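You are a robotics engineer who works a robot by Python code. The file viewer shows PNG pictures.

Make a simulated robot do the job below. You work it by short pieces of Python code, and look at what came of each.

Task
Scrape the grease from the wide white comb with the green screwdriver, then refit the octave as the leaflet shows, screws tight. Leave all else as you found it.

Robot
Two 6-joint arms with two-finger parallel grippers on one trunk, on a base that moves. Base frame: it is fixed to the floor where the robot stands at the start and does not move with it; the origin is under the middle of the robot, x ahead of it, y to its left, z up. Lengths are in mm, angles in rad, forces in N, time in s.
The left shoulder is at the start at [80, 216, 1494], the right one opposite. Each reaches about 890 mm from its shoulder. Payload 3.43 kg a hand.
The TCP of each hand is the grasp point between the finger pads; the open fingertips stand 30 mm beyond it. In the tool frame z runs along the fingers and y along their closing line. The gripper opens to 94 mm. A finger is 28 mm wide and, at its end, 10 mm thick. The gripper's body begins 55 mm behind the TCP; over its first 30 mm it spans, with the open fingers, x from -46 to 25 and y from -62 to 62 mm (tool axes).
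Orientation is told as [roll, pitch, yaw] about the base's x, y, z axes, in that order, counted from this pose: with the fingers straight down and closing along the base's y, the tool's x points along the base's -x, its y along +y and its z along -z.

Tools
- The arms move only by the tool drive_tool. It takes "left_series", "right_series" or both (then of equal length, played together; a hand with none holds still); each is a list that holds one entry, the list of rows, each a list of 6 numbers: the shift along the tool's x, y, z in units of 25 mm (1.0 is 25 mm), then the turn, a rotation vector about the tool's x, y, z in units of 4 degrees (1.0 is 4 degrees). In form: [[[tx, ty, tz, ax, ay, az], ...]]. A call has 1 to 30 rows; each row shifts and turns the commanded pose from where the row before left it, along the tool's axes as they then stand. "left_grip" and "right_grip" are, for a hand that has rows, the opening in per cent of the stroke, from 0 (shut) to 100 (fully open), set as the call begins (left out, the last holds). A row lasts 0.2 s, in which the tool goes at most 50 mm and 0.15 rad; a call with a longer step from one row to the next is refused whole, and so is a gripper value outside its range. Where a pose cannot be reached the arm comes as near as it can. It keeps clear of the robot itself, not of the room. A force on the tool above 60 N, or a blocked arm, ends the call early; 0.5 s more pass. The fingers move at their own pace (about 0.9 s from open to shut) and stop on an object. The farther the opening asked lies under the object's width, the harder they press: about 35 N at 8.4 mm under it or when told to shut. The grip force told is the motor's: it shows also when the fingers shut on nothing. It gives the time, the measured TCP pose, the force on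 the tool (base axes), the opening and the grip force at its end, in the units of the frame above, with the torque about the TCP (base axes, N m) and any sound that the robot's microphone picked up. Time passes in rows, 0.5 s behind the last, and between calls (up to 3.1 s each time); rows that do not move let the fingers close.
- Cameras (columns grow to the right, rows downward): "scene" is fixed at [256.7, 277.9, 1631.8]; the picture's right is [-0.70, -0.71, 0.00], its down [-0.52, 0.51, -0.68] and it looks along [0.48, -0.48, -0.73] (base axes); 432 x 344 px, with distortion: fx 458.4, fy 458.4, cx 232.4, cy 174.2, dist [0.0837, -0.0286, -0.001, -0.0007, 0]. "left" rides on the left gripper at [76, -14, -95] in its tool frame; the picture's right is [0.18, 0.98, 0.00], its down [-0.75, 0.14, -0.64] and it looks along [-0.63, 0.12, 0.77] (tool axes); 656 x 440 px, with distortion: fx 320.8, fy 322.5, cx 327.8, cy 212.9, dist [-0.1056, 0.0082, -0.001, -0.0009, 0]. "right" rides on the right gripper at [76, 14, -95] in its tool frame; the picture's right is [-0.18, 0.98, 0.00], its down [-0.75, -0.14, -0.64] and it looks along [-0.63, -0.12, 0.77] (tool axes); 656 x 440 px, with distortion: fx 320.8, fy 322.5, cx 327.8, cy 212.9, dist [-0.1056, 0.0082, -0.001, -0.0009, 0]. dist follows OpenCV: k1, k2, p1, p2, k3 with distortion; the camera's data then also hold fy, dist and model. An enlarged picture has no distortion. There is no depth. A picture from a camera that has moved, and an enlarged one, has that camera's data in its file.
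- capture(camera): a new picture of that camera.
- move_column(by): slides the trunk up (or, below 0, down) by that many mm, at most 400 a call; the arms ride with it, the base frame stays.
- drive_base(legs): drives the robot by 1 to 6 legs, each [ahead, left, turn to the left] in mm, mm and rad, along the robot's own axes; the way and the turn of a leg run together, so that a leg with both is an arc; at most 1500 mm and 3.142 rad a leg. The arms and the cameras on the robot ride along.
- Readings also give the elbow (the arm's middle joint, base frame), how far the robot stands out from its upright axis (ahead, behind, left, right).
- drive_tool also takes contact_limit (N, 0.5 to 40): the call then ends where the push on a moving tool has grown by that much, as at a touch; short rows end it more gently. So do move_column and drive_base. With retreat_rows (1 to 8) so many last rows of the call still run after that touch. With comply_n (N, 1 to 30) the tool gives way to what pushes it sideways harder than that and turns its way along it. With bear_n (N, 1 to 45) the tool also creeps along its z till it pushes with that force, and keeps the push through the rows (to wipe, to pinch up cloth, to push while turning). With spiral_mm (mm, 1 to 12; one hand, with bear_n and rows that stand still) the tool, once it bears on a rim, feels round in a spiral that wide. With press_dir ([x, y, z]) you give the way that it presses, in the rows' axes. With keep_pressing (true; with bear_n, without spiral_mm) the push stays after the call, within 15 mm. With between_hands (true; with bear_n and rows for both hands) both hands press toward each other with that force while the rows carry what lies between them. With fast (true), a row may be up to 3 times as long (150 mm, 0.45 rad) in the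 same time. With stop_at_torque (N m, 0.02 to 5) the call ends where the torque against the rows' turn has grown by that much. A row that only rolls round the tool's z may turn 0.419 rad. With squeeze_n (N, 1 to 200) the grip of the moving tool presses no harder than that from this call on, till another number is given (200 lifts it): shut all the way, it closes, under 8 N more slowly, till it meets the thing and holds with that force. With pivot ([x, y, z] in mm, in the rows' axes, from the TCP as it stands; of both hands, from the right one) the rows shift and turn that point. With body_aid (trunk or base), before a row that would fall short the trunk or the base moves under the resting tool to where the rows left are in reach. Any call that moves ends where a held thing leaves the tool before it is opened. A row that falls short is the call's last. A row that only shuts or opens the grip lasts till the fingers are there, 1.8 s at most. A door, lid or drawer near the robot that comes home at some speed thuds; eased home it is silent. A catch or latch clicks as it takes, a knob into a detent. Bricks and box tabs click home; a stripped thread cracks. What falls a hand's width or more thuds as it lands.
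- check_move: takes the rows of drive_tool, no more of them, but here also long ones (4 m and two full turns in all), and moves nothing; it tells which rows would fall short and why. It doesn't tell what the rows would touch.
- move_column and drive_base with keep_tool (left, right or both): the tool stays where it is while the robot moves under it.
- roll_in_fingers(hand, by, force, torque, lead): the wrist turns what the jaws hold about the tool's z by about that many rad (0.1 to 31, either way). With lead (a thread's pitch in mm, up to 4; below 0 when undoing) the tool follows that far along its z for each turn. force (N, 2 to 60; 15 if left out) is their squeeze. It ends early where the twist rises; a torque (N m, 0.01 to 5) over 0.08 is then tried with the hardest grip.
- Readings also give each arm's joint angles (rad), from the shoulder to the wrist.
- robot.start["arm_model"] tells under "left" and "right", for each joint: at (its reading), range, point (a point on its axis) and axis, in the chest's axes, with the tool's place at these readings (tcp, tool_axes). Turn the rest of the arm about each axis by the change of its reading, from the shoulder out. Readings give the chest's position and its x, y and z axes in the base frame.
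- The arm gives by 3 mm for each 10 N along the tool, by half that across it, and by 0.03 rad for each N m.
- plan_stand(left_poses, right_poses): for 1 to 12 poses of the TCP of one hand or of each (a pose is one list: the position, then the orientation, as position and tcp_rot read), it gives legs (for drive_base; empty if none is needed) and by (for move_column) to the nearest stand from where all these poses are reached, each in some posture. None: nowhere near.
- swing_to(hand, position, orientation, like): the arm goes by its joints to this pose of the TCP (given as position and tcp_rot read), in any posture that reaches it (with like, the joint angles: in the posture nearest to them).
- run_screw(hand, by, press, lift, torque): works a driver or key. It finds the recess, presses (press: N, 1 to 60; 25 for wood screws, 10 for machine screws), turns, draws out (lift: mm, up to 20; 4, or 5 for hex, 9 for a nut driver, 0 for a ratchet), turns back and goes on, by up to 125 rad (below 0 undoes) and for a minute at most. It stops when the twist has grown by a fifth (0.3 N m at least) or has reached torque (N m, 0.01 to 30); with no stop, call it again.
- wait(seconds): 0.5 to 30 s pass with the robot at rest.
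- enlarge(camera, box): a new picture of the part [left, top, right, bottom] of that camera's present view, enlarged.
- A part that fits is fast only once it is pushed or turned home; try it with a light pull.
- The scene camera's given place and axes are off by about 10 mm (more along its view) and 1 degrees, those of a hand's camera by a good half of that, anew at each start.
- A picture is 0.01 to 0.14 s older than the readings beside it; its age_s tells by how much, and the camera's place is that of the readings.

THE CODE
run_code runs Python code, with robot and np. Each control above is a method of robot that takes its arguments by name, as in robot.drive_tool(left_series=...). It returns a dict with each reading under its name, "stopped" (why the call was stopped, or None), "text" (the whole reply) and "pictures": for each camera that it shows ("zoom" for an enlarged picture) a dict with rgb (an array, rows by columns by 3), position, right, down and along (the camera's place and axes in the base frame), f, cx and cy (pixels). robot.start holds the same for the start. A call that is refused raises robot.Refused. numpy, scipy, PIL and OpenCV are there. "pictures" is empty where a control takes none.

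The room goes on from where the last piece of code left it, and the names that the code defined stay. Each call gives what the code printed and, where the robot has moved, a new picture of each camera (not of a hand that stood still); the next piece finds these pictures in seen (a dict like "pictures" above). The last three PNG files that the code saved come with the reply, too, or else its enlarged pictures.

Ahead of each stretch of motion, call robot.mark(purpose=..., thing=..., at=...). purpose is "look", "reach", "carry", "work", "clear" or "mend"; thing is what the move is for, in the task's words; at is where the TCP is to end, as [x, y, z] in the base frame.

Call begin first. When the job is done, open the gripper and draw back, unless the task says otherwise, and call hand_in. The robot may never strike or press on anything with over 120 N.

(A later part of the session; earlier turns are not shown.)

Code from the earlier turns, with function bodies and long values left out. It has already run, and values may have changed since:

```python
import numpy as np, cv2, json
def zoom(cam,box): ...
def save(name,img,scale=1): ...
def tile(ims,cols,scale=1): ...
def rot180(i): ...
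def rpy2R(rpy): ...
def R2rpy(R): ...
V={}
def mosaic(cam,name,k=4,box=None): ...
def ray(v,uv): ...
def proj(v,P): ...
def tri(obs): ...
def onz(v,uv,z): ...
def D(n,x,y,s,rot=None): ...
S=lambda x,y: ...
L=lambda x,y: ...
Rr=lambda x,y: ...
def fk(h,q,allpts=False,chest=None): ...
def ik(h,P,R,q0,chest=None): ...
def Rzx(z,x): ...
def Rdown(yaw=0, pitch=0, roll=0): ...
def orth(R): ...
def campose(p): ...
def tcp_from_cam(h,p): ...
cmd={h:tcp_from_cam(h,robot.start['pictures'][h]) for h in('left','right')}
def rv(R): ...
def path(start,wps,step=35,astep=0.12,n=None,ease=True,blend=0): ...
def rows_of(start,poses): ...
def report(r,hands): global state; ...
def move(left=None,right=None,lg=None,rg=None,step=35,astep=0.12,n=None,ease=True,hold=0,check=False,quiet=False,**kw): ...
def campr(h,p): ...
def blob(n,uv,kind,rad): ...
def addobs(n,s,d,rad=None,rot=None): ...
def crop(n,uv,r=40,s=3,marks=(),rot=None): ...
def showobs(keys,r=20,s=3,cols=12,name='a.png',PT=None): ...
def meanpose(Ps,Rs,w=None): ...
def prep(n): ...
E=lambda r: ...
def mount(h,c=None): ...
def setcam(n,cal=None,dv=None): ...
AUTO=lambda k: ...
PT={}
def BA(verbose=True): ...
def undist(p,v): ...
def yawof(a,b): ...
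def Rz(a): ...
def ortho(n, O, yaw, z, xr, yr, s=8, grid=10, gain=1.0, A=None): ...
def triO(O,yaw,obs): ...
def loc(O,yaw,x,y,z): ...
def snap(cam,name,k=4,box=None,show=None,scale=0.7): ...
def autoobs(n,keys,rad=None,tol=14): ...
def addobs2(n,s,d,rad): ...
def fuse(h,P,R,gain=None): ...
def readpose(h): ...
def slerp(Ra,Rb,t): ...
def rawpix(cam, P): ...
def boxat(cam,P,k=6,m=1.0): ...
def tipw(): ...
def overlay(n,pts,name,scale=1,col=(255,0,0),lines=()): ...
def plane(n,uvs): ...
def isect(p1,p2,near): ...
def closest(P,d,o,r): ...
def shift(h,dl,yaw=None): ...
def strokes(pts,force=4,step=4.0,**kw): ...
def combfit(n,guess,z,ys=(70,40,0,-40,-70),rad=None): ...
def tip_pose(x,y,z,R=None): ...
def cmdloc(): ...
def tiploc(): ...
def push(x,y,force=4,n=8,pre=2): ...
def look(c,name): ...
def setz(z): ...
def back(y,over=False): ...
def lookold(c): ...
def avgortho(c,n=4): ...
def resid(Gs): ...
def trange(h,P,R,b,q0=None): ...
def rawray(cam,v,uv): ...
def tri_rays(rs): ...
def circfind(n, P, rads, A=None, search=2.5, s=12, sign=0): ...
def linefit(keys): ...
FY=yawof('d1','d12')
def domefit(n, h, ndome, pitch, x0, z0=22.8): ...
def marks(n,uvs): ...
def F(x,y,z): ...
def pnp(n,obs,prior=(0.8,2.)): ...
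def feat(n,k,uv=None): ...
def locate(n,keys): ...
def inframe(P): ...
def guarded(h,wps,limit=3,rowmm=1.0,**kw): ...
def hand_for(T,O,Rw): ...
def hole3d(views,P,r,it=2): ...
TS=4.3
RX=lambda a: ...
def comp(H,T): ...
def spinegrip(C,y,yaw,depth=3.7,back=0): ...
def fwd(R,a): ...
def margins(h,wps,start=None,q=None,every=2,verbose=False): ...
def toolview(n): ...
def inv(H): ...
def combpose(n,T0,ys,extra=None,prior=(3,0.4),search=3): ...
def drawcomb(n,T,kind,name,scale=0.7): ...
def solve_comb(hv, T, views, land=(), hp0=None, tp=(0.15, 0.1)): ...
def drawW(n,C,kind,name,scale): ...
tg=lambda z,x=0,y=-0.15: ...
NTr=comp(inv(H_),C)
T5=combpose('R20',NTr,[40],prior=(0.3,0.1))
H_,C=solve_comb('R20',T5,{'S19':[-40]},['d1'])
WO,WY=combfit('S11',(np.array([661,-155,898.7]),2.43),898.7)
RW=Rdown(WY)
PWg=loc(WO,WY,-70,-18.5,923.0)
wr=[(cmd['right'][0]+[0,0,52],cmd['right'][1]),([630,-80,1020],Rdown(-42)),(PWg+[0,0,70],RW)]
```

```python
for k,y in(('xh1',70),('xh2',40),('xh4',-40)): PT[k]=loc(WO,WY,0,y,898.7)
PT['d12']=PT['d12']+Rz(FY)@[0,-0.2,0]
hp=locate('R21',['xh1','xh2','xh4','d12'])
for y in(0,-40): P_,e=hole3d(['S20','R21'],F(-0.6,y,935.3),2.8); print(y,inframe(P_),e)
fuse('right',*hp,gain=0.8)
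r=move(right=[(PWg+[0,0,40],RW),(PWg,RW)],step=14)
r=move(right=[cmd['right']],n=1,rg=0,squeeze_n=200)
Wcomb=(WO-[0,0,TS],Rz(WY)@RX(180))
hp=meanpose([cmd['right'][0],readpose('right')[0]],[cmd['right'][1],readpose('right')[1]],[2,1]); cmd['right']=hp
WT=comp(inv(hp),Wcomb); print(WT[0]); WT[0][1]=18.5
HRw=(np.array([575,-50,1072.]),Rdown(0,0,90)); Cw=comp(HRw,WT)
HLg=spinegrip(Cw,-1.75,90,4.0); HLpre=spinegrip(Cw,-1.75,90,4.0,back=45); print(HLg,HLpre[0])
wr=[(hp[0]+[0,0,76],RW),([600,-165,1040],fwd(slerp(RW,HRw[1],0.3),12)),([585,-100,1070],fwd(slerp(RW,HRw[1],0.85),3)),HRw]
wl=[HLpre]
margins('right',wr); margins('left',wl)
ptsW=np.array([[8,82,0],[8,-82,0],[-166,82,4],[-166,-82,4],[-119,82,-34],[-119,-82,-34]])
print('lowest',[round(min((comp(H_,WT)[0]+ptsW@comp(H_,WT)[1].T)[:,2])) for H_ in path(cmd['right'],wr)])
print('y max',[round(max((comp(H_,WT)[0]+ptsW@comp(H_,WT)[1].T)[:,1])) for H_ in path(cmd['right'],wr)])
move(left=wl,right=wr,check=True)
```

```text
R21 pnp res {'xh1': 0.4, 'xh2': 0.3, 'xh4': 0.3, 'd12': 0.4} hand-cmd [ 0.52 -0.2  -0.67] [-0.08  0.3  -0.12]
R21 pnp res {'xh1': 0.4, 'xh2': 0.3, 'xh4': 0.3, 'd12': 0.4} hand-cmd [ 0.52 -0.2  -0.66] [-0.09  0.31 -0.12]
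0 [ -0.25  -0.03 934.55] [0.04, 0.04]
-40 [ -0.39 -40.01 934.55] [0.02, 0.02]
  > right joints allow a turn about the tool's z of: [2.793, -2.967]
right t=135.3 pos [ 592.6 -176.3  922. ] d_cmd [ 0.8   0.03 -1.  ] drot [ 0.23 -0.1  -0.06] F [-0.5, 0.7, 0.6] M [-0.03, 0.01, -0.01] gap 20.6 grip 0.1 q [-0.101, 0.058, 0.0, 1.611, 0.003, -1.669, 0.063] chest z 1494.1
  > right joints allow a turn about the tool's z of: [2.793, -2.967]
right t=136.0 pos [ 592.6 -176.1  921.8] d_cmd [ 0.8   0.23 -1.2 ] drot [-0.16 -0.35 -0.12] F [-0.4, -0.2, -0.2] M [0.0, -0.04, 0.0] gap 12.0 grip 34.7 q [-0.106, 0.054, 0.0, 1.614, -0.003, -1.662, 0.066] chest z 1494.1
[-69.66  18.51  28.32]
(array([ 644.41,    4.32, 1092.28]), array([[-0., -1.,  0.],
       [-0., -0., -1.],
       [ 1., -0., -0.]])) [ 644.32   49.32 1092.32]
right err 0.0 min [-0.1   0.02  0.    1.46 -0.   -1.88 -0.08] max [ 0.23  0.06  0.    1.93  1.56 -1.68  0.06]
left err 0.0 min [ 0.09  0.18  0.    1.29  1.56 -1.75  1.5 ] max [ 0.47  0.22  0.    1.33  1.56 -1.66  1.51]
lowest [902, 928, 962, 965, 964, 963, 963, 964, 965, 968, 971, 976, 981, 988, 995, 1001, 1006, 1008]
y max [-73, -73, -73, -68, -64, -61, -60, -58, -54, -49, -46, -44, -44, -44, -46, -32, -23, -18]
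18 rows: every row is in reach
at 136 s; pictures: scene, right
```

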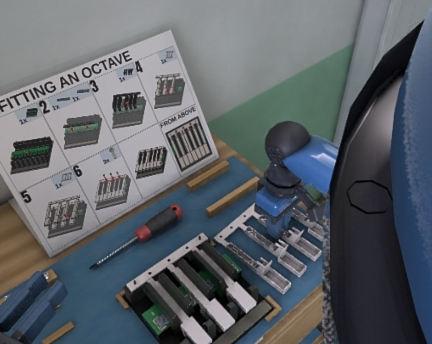

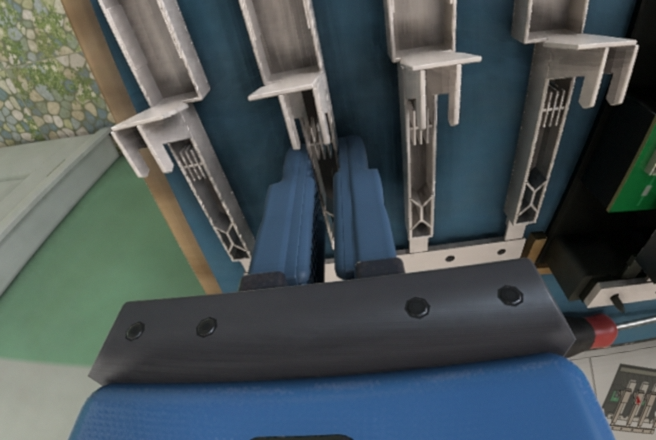

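```python
TS=4.0; WT[0][2]-=0.3
fuse('left',*readpose('left'),gain=0.5)
wr[0]=(wr[0][0]+[0,0,6],RW)
robot.mark(purpose='carry',thing='wide white comb, to turn it over between the hands',at=[float(x) for x in HRw[0]])
r=move(left=wl,right=wr,lg=22.5)
v=snap('left','L12',4,[200,0,600,290]); v=snap('right','R22',4,[330,150,560,290])
fuse('left',*V['L12']['hand0'],gain=0.6); fuse('right',*V['R22']['hand0'],gain=0.5)
T0=comp(inv(cmd['left']),comp(cmd['right'],WT))
T1=combpose('L12',T0,[-70,-40,0,40],search=4); print(T1[0]); drawcomb('L12',T1,'wide','a.png',0.8);
```

```text
> left joints allow a turn about the tool's z of: [4.363, -1.396]
  > right joints allow a turn about the tool's z of: [2.967, -2.793]
left t=140.1 pos [ 643.8   50.1 1092.1] d_cmd [-0.52  0.78 -0.22] drot [-0.05  0.14  0.18] F [0.8, 0.0, 1.3] M [-0.02, 0.03, 0.0] gap 21.4 grip 0.0 q [0.091, 0.215, 0.0, 1.3, 1.566, -1.656, 1.517] chest z 1494.1
right t=140.1 pos [ 574.7  -50.8 1073. ] d_cmd [-0.3 -0.8  1. ] drot [ 0.13 -0.11  0.11] F [0.1, -0.3, -0.9] M [0.01, 0.0, 0.02] gap 11.9 grip 34.4 q [0.11, 0.026, 0.0, 1.471, 1.567, -1.682, -0.073] chest z 1494.1
left cam-cmd [-1.17  0.37  1.02] [-0.07  0.14  0.29] | read-cmd [-0.52  0.78 -0.22] [-0.05  0.14  0.18] | fk-cmd [-0.81  0.18  1.27] [-0.06  0.15  0.21]
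right cam-cmd [-0.41 -0.52  1.48] [ 0.23 -0.07  0.02] | read-cmd [-0.3 -0.8  1. ] [ 0.13 -0.11  0.11] | fk-cmd [-1.44 -0.21  1.57] [0.25 0.04 0.06]
L12 delta [-3.13  1.97  9.09  4.37  0.02 -0.81] res [ 0.9 10.1  0.7  0.6]
[-4.44  1.65 81.05]
at 140 s; pictures: scene, right, left, a.png
```

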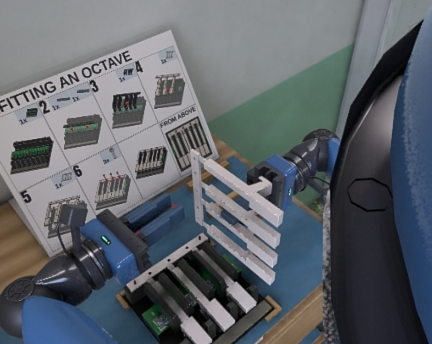

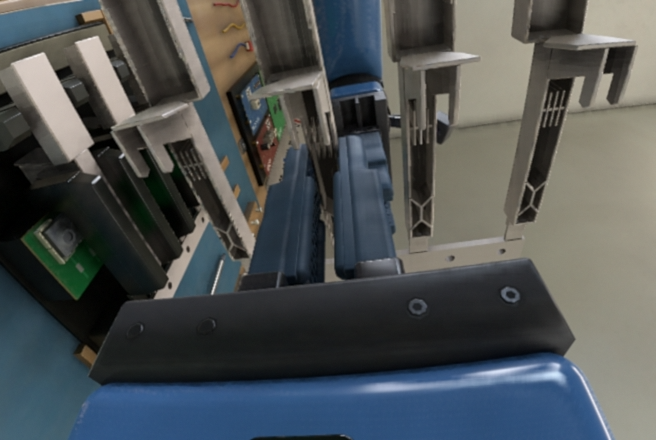

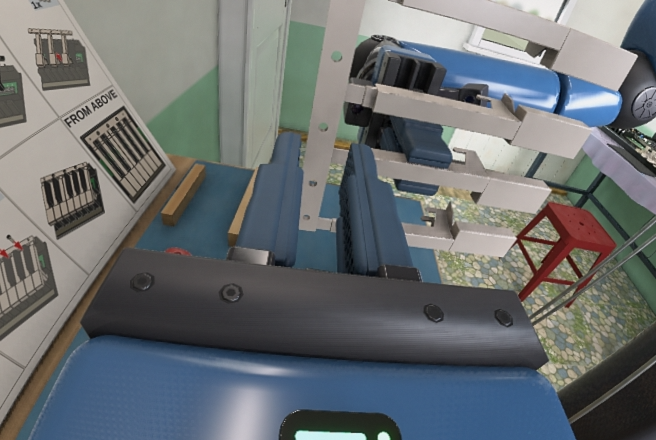

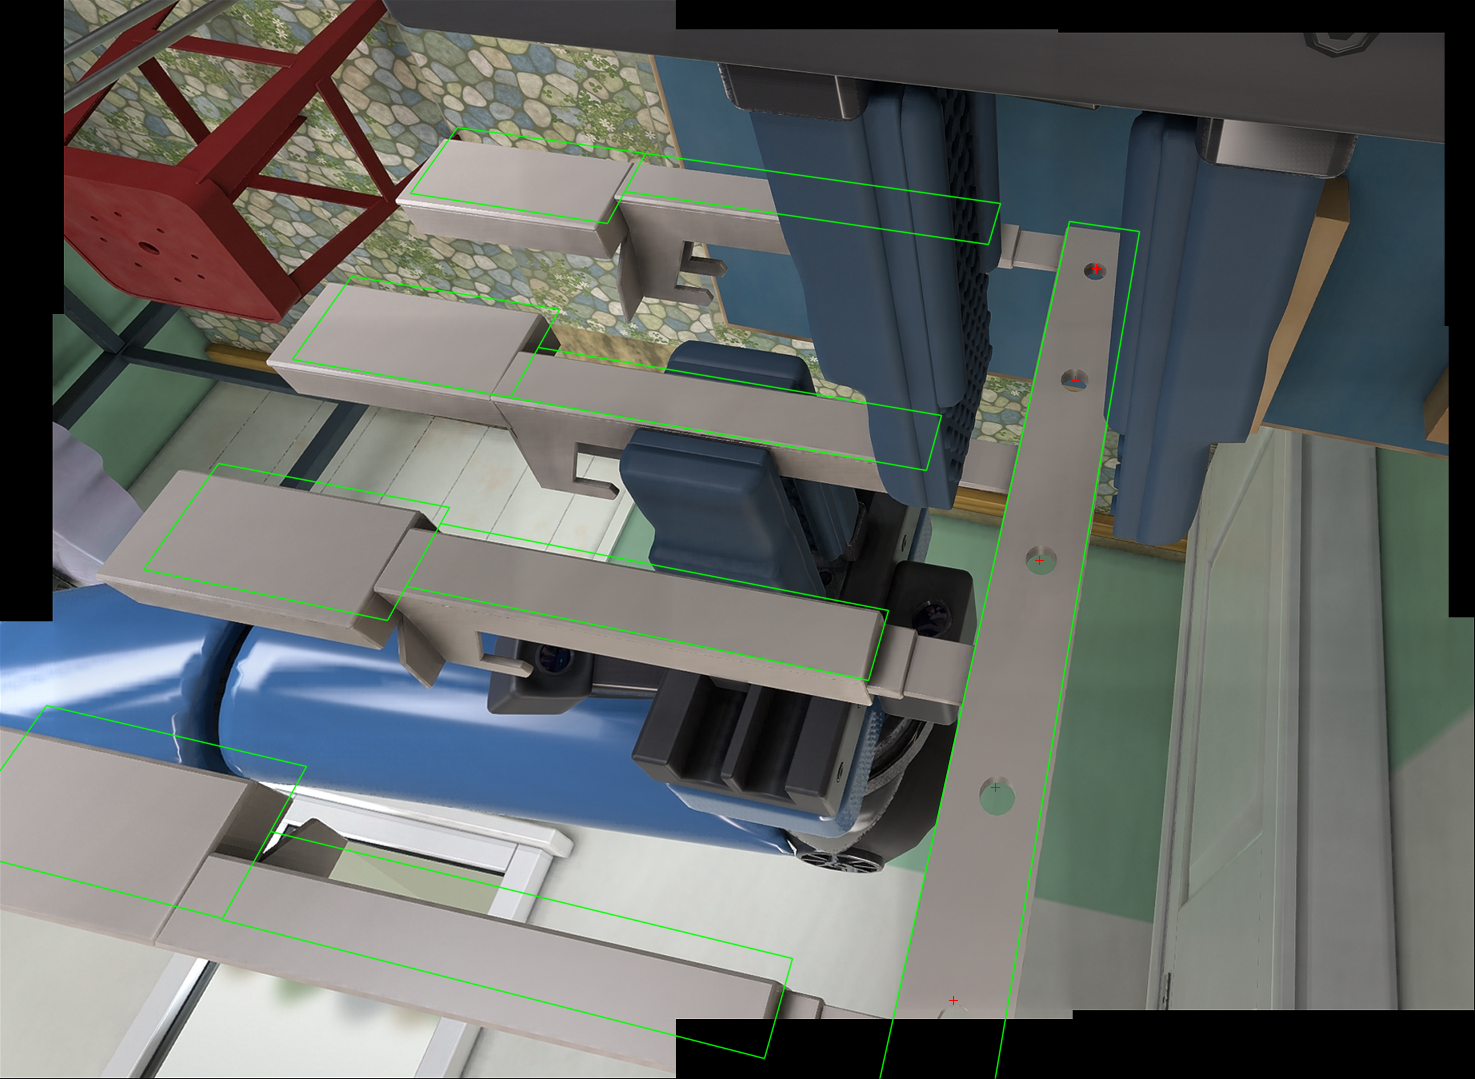

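```python
import inspect
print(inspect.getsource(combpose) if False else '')
T0=comp(inv(cmd['left']),comp(cmd['right'],WT))
T1=combpose('L12',T0,[-40,0,40,70])
print(T0[0],T1[0])
print(np.round(T0[1],3));print(np.round(T1[1],3))
try:
    drawcomb('L12',T1,'wide','a.png',1)
except Exception as e:
    print('err',e)
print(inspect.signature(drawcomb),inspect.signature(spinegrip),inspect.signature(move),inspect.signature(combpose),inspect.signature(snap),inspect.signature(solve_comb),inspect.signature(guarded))
```

```text
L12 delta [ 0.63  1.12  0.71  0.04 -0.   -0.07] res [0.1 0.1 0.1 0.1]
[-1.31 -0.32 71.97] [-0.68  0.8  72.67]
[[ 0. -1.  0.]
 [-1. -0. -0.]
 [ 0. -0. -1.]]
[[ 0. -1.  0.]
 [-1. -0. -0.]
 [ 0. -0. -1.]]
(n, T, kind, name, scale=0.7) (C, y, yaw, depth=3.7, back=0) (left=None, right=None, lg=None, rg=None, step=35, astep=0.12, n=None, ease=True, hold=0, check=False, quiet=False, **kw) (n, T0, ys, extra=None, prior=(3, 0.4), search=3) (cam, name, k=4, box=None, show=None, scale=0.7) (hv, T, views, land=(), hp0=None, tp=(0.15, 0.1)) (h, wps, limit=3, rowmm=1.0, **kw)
at 140 s; pictures: a.png
```

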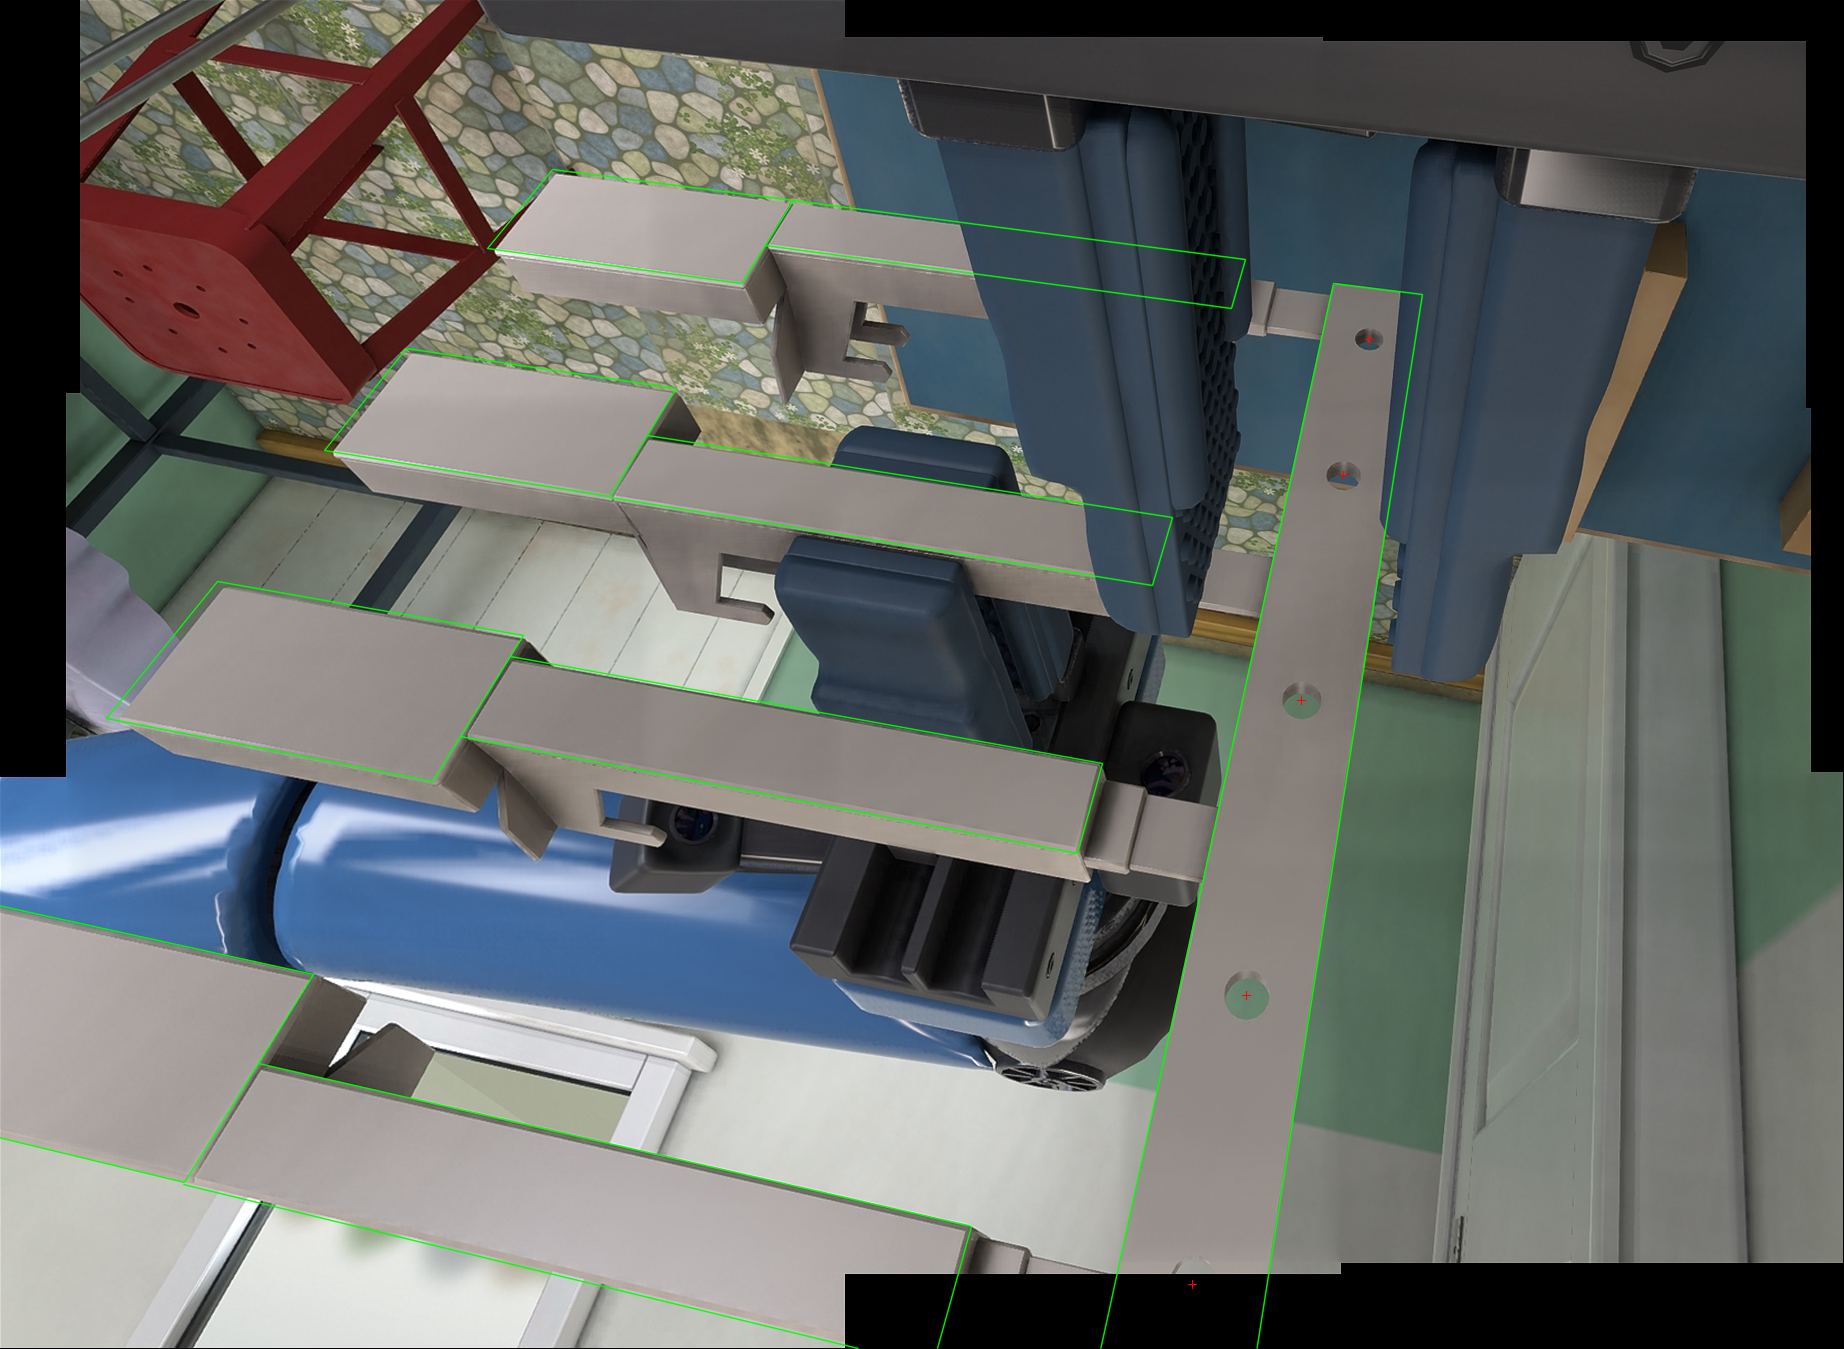

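```python
Cw=comp(cmd['left'],T1)
g20=spinegrip(Cw,-1.75,90,4.0,back=20); g0=spinegrip(Cw,-1.75,90,4.0)
print(cmd['left'][0],g20[0],g0[0]); print(np.round(g0[1],3)); print(np.round(cmd['left'][1],3))
print(comp(inv(g0),Cw))
```

```text
[ 643.81   49.66 1092.56] [ 643.01   22.98 1093.74] [ 643.06    2.98 1093.68]
[[-0. -1.  0.]
 [-0. -0. -1.]
 [ 1. -0. -0.]]
[[ 0. -1.  0.]
 [-0. -0. -1.]
 [ 1.  0. -0.]]
(array([-1.75, -0.2 , 26.  ]), array([[-0., -1., -0.],
       [-1.,  0., -0.],
       [-0., -0., -1.]]))
at 140 s; pictures: none, as the robot has not moved
```

```python
robot.mark(purpose="reach",thing="wide white comb",at=[float(v) for v in g0[0]])
r=move(left=[g20,g0],step=10,contact_limit=6)
print(r['stopped'])
T0=comp(inv(cmd['left']),comp(cmd['right'],WT))
pts=[comp(T0,(np.array([x,y,0.]),np.eye(3)))[0] for x in (-30,20) for y in (-80,80)]
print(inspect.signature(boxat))
snap('left','L13',k=4)
print(V['L13'].keys())
```

```text
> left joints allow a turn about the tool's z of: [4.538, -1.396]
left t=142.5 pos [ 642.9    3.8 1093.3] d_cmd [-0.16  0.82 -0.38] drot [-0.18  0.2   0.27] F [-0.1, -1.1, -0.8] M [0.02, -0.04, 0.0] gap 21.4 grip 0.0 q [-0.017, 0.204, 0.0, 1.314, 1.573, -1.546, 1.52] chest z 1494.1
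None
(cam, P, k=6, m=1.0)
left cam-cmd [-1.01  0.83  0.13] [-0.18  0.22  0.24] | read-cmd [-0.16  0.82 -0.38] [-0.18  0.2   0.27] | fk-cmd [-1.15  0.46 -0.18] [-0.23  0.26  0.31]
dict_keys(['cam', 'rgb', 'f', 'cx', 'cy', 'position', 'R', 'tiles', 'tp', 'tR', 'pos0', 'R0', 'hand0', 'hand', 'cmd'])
at 142 s; pictures: scene, left, 733_zoom.png, 734_zoom.png, 735_zoom.png
```

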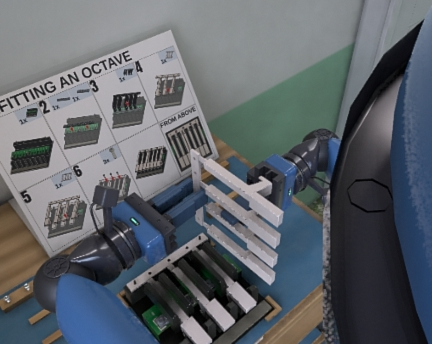

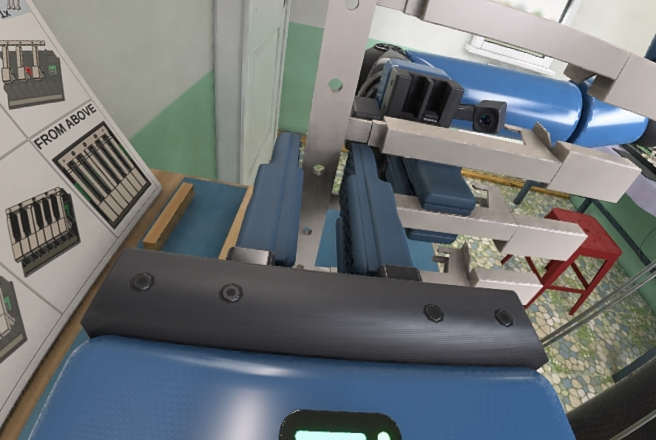

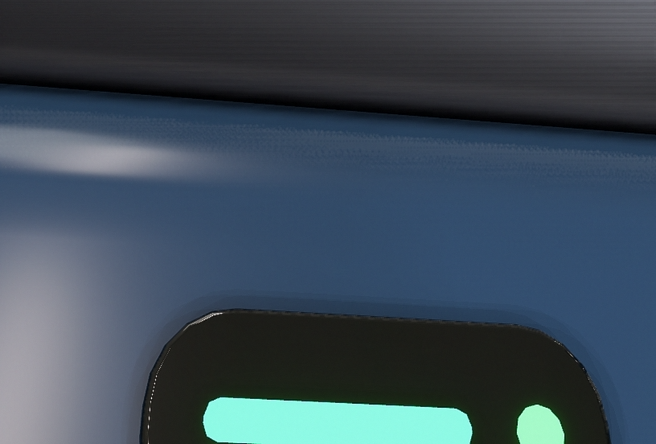

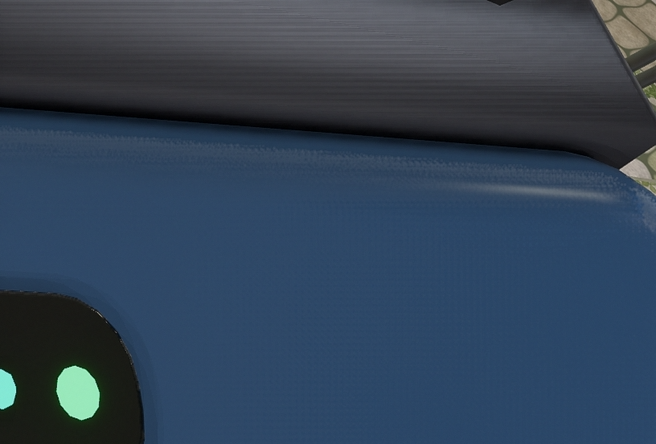

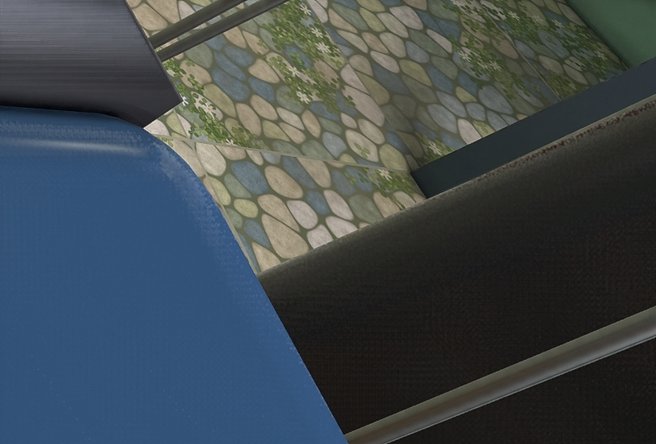

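```python
Tg=comp(inv(cmd['left']),Cw)
T2=combpose('L13',Tg,[-40,0,40])
print(Tg[0],T2[0])
drawcomb('L13',T2,'wide','a.png',0.6)
```

```text
L13 delta [ 0.82 -0.94  0.31  0.14 -0.   -0.2 ] res [0.1 0.2 0.1]
[-1.75 -0.2  26.  ] [-0.93 -1.14 26.31]
at 142 s; pictures: none, as the robot has not moved
```

```python
from PIL import Image
im=Image.open('a.png'); print(im.size)
im.save('b.png')
```

```text
(2006, 1339)
at 142 s; pictures: none, as the robot has not moved
```

```python
import os
print(os.getcwd())
im=Image.open('a.png').crop((500,0,1500,900)); im.save('c.png')
```

```text
/workdir/runs/start0
at 142 s; pictures: c.png
```

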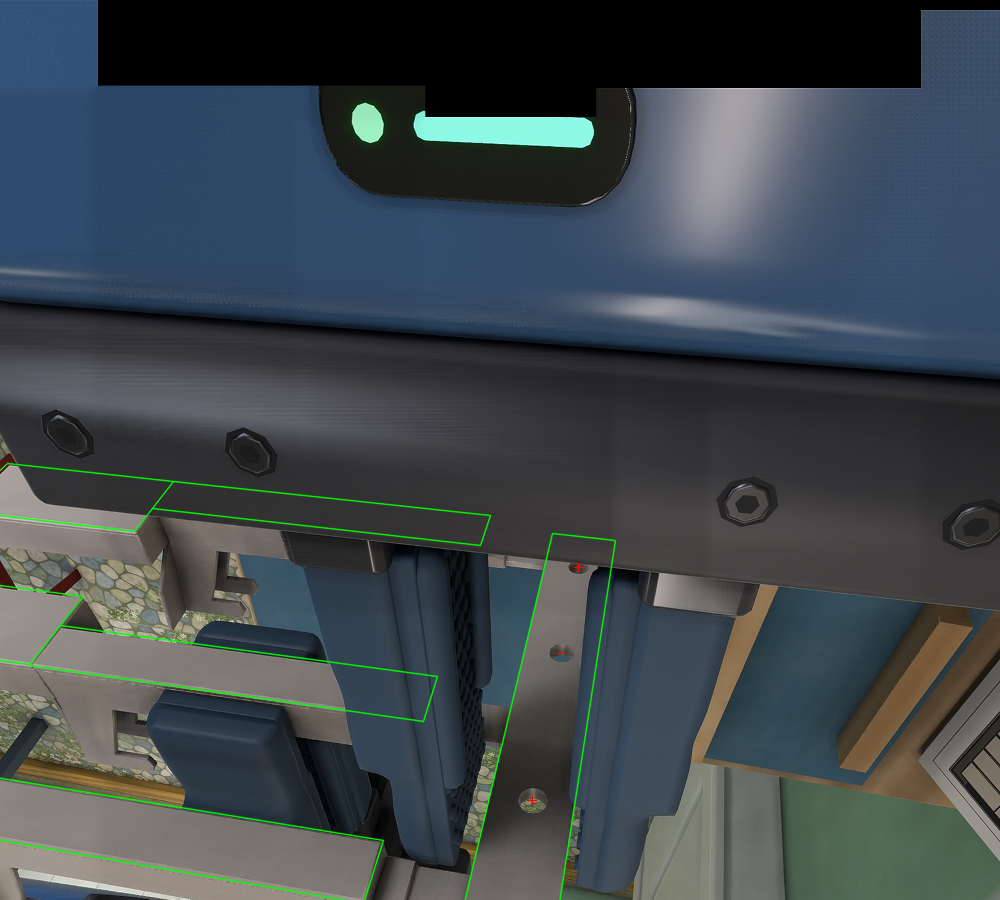

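```python
Cw=comp(cmd['left'],T2)
g0=spinegrip(Cw,-1.75,90,4.0)
print(g0[0]-cmd['left'][0])
robot.mark(purpose="reach",thing="wide white comb",at=[float(v) for v in g0[0]])
r=move(left=[g0],n=1,lg=0,hold=5,squeeze_n=200)
r=robot.wait(seconds=0.5) if False else r
print(r['text'][:1500])
```

```text
[ 0.93 -0.31  0.89]
  > left joints allow a turn about the tool's z of: [4.538, -1.396]
left t=143.7 pos [ 643.5    2.1 1094.3] d_cmd [-0.49 -0.57 -0.27] drot [ 0.03  0.2  -0.36] F [-2.2, -1.2, 0.5] M [-0.04, 0.1, -0.04] gap 15.9 grip 34.8 q [-0.019, 0.215, 0.0, 1.311, 1.566, -1.555, 1.522] chest z 1494.1
clock: 143.7
left_position: [643.5, 2.1, 1094.3]
left_tcp_rot: [-0.411, 1.564, 1.156]
left_wrist_force: [-2.2, -1.2, 0.5]
left_mean force: [-1.5, -0.01, 1.01]
left_moment: [-0.04, 0.1, -0.04]
left_finger_gap: 15.9
left_grasp_force: 34.8
left_joint angles: [-0.019, 0.215, 0.0, 1.311, 1.566, -1.555, 1.522]
left_elbow: [328.6, 213.0, 1148.7]
right_position: [575.1, -50.9, 1072.9]
right_tcp_rot: [1.572, 0.002, 0.001]
right_wrist_force: [0.7, 1.2, -1.4]
right_mean force: [1.1, 0.3, -1.4]
right_moment: [-0.06, 0.05, -0.07]
right_finger_gap: 11.9
right_grasp_force: 35.1
right_joint angles: [0.11, 0.028, 0.0, 1.471, 1.566, -1.681, -0.072]
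right_elbow: [263.7, -221.7, 1134.3]
left joints allow a turn about the tool's z of: [4.538, -1.396]
trunk travel left (down, up): [-826.0, 14.0]
robot x, y, heading: [138.7, 2.0, -0.0]
stands out: [557.0, 362.0, 304.0, 305.0]
chest position: [135.8, 0.1, 1494.1]
chest axes: [[1.0, 0.0, -0.0003], [0.0, 1.0, 0.0], [0.0003, 0.0, 1.0]]
at 144 s; pictures: scene, left
```

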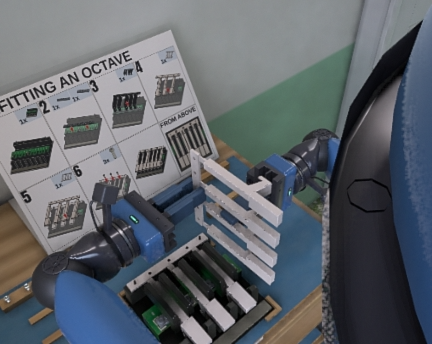

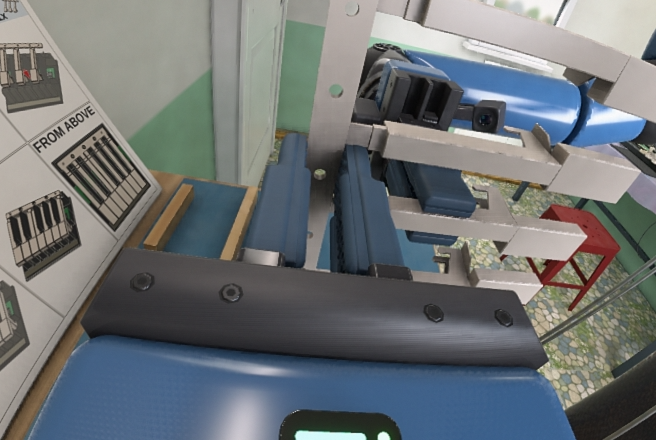

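```python
P,R=cmd['right']
w1=(P+np.array([0,-50,0]),R)
w2=(np.array([590.,-190,1072]),Rdown(-20,0,90) if False else Rz(-20)@R)
print(np.round(R,2),np.round(w2[1],2))
print(margins('right',[w1,w2]))
```

```text
[[-1. -0. -0.]
 [-0. -0.  1.]
 [-0.  1.  0.]] [[-0.94 -0.    0.34]
 [ 0.34 -0.    0.94]
 [-0.    1.    0.  ]]
right err 0.0 min [ 0.14 -0.01  0.    1.45  1.55 -1.81 -0.08] max [ 0.5   0.04  0.    1.51  1.56 -1.71 -0.07]
[ 0.5  -0.01  0.    1.51  1.56 -1.72 -0.07]
at 144 s; pictures: none, as the robot has not moved
```

```python
robot.mark(purpose="clear",thing="wide white comb",at=[590,-190,1072])
r=move(right=[cmd['right']],n=1,rg=24,quiet=True)
print(r['right_finger_gap'], r['left_finger_gap'])
r=move(right=[w1,w2],step=30)
report(r,['left'])
snap('left','L14',k=4,box=None)
T3=combpose('L14',comp(inv(cmd['left']),Cw),[-40,0,40])
print(T3[0]); print(np.round(T3[1],4))
drawcomb('L14',T3,'wide','a.png',0.5)
```

```text
22.4 15.9
  > right joints allow a turn about the tool's z of: [2.967, -2.793]
right t=146.8 pos [ 589.8 -190.3 1073.4] d_cmd [-0.2 -0.3  1.4] drot [ 0.18  0.23 -0.09] F [-0.5, 0.0, -0.6] M [0.02, 0.0, 0.0] gap 22.4 grip 0.0 q [0.503, -0.014, 0.0, 1.518, 1.562, -1.723, -0.065] chest z 1494.1
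  > right joints allow a turn about the tool's z of: [2.967, -2.793]
left t=146.8 pos [ 643.6    2.3 1094.2] d_cmd [-0.39 -0.37 -0.37] drot [-0.02  0.11 -0.14] F [0.0, 0.1, -0.3] M [0.02, -0.04, 0.01] gap 15.9 grip 35.2 q [-0.019, 0.215, 0.0, 1.311, 1.566, -1.553, 1.518] chest z 1494.1
left cam-cmd [ 0.7  -0.24 -0.8 ] [ 0.13  0.06 -0.21] | read-cmd [-0.39 -0.37 -0.37] [-0.02  0.11 -0.14] | fk-cmd [ 0.13 -0.06  1.36] [-0.01 -0.12 -0.23]
L14 delta [-1.05 -0.1  -0.43 -0.09 -0.    0.12] res [0.1 0.4 0.2]
[-2.8  -0.3  25.57]
[[-0. -1. -0.]
 [-1.  0.  0.]
 [ 0.  0. -1.]]
at 147 s; pictures: scene, right, left, a.png
```

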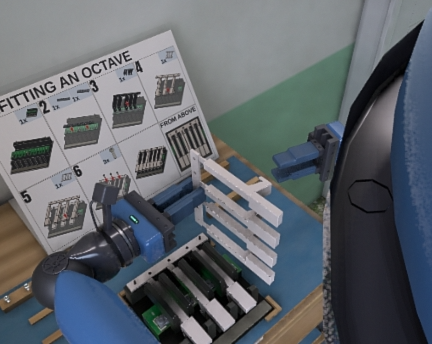

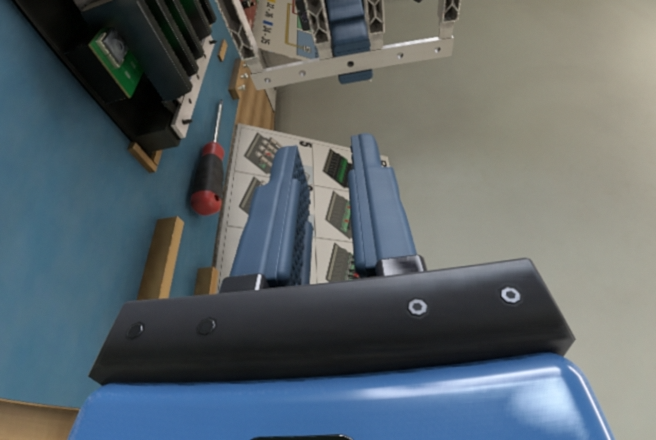

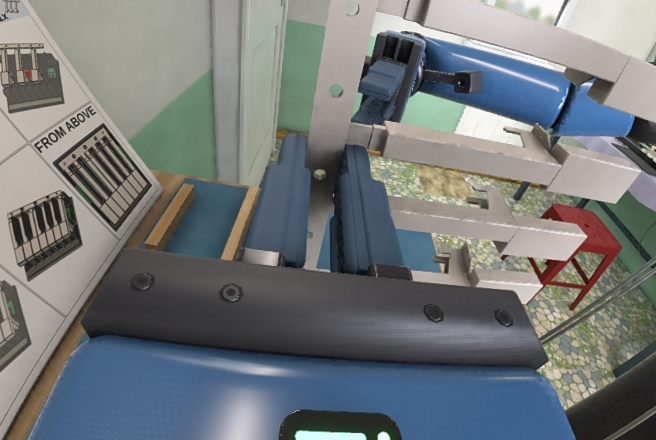

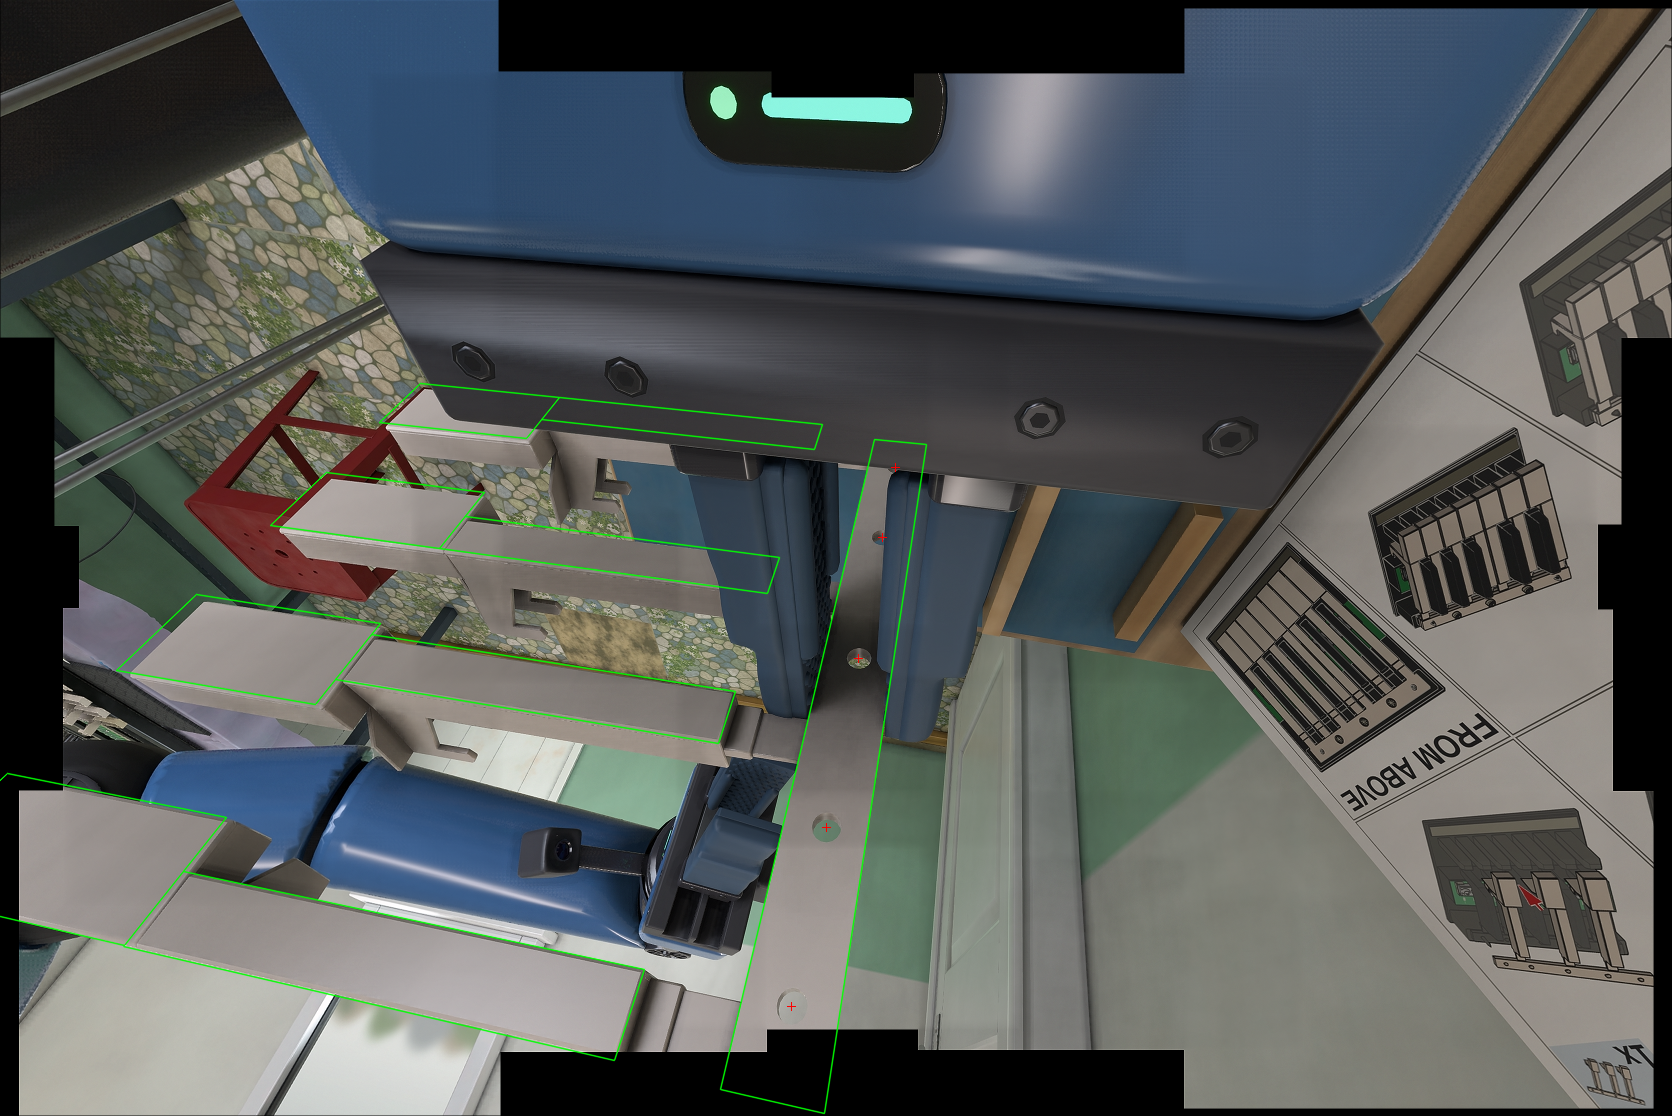

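```python
T3=combpose('L14',T3,[-70,-40,0])
print(T3[0]); print(rv(T3[1]@Tg[1].T) if True else '')
```

```text
L14 delta [ 0.88 -0.12 -1.5  -1.49  0.    0.45] res [0.6 1.9 0.7]
[-1.92 -0.42 24.07]
[-0.    0.03 -0.01]
at 147 s; pictures: none, as the robot has not moved
```

```python
T3=combpose('L14',Tg,[-40,0],prior=(1,0.2))
im=drawcomb('L14',T3,'wide','a.png',1.0)
im=Image.open('a.png'); print(im.size)
im.crop((200,750,1800,2200)).save('c.png'); os.remove('a.png')
```

```text
L14 delta [-1.06 -0.14 -0.42 -0.    0.    0.03] res [0. 0.]
(3344, 2231)
at 147 s; pictures: c.png
```

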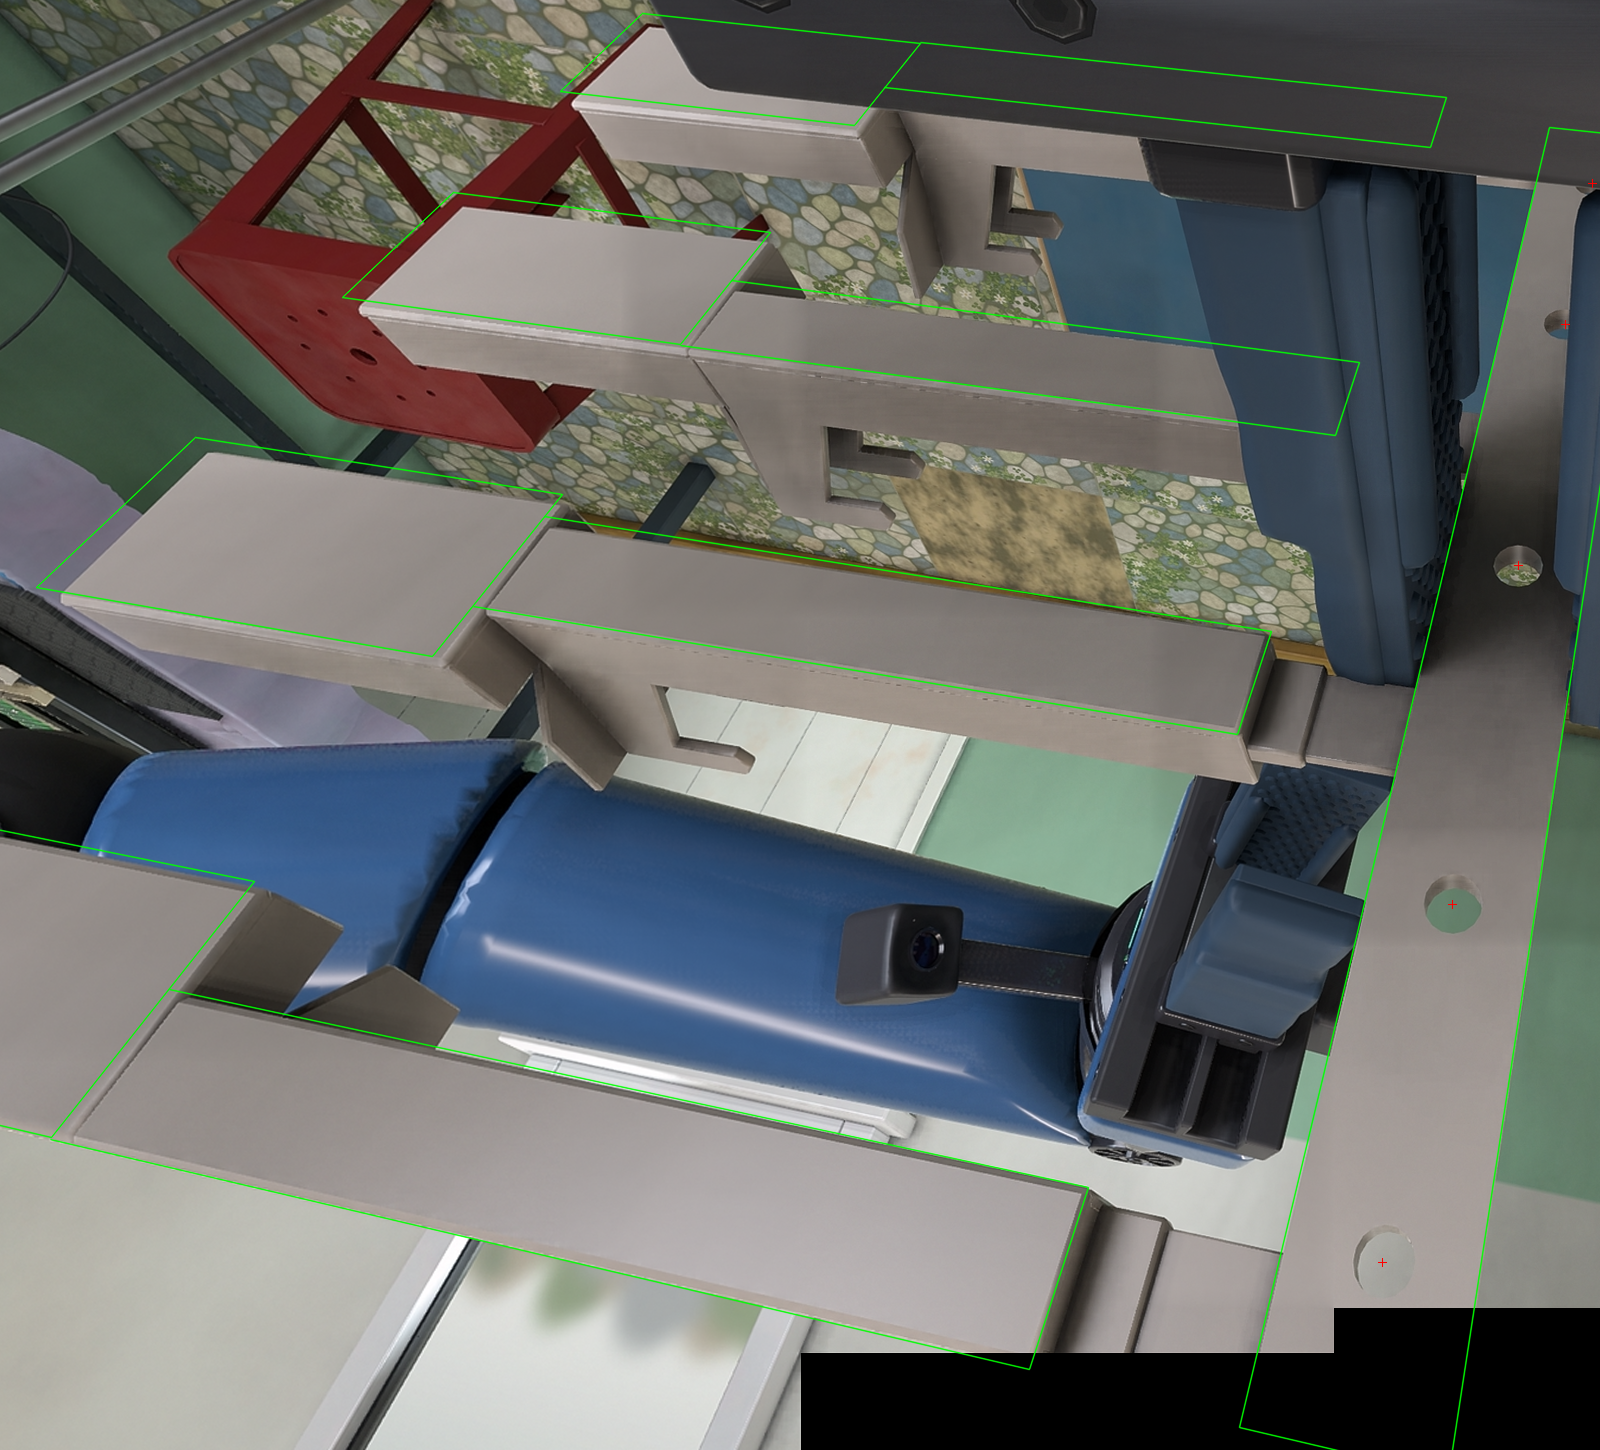

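```python
ex=[((-165.3,-34.72,4.0),(62,597)),((-165.3,-12.42,4.0),(208,452)),((-165.3,12.42,4.0),(360,307)),((-165.3,34.72,4.0),(462,207)),((-165.3,59.56,4.0),(573,101))]
extra=[(m,D('L14',u[0]+200,u[1]+750,1.0)[1],2.0) for m,u in ex]
T3=combpose('L14',Tg,[-40,0],extra=extra,prior=(1,1.0))
print(T3[0],np.degrees(rv(Tg[1].T@T3[1])))
HLh=hand_for(T3,F(0,0,998),Rz(FY)); print(HLh[0]); print(np.round(HLh[1],3))
```

```text
L14 delta [-1.23 -0.13 -0.16  0.32 -0.88 -0.04] res [0.1 0.1 2.2 6.9 3.9 4.8 3.9]
[-2.98 -0.33 25.84] [ 0.32 -0.88 -0.04]
[ 666.47   31.29 1023.86]
[[-0.06 -1.   -0.02]
 [-1.    0.06 -0.01]
 [ 0.01  0.01 -1.  ]]
at 147 s; pictures: none, as the robot has not moved
```

```python
P0,R0=cmd['left']
wp=[(np.array([652,12,1092.]),fwd(slerp(R0,HLh[1],0.4),8)),(np.array([661,25,1070.]),fwd(slerp(R0,HLh[1],0.75),6)),HLh]
margins('left',wp,verbose=True)
cp=np.array([[x,y,z] for x,z in((8,0),(8,-4),(-165,4),(-165,-8),(-112,-34),(-85,-34)) for y in(-83,83)],float)
for p,R in path(cmd['left'],wp):
    C=comp((p,R),T3); W=C[0]+cp@C[1].T
    print(p,round(W[:,2].min(),1),round(W[:,1].min(),1))
move(left=wp,check=True)
```

```text
[ 645.53    4.46 1094.07] [-0.02  0.2   0.    1.4   1.44 -1.55  1.57] 0.0
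[ 648.33    7.72 1093.18] [-0.04  0.2   0.    1.54  1.22 -1.57  1.66] 0.0
[ 651.12   10.98 1092.28] [-0.07  0.21  0.    1.65  1.   -1.61  1.73] 0.0
[ 654.53   15.66 1085.81] [-0.13  0.23  0.    1.71  0.77 -1.67  1.8 ] 0.0
[ 658.22   20.98 1076.8 ] [-0.2   0.26  0.    1.73  0.54 -1.75  1.86] 0.0
[ 661.75   25.86 1063.69] [-0.27  0.31  0.    1.69  0.32 -1.82  1.88] 0.0
[ 664.79   29.36 1037.99] [-0.35  0.36  0.    1.55  0.12 -1.86  1.89] 0.0
[ 666.47   31.29 1023.86] [-0.38  0.4   0.    1.46  0.01 -1.87  1.9 ] 0.0
left err 0.0 min [-0.38  0.2   0.    1.4   0.01 -1.87  1.57] max [-0.02  0.4   0.    1.73  1.44 -1.55  1.9 ]
[ 644.48    3.24 1094.41] 1003.9 -62.6
[ 645.53    4.46 1094.07] 997.1 -67.5
[ 646.93    6.09 1093.63] 989.0 -73.1
[ 648.33    7.72 1093.18] 982.2 -77.4
[ 649.72    9.35 1092.73] 976.8 -80.4
[ 651.12   10.98 1092.28] 972.8 -82.1
[ 652.69   12.99 1090.32] 969.8 -82.5
[ 654.53   15.66 1085.81] 967.4 -81.4
[ 656.37   18.32 1081.31] 966.4 -79.1
[ 658.22   20.98 1076.8 ] 966.8 -75.7
[ 660.06   23.64 1072.3 ] 968.4 -71.1
[ 661.75   25.86 1063.69] 968.1 -65.5
[ 663.27   27.61 1050.84] 965.7 -59.3
[ 664.79   29.36 1037.99] 964.4 -54.1
[ 665.94   30.68 1028.36] 964.0 -50.9
[ 666.47   31.29 1023.86] 964.0 -49.2
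16 rows: every row is in reach
at 147 s; pictures: scene
```

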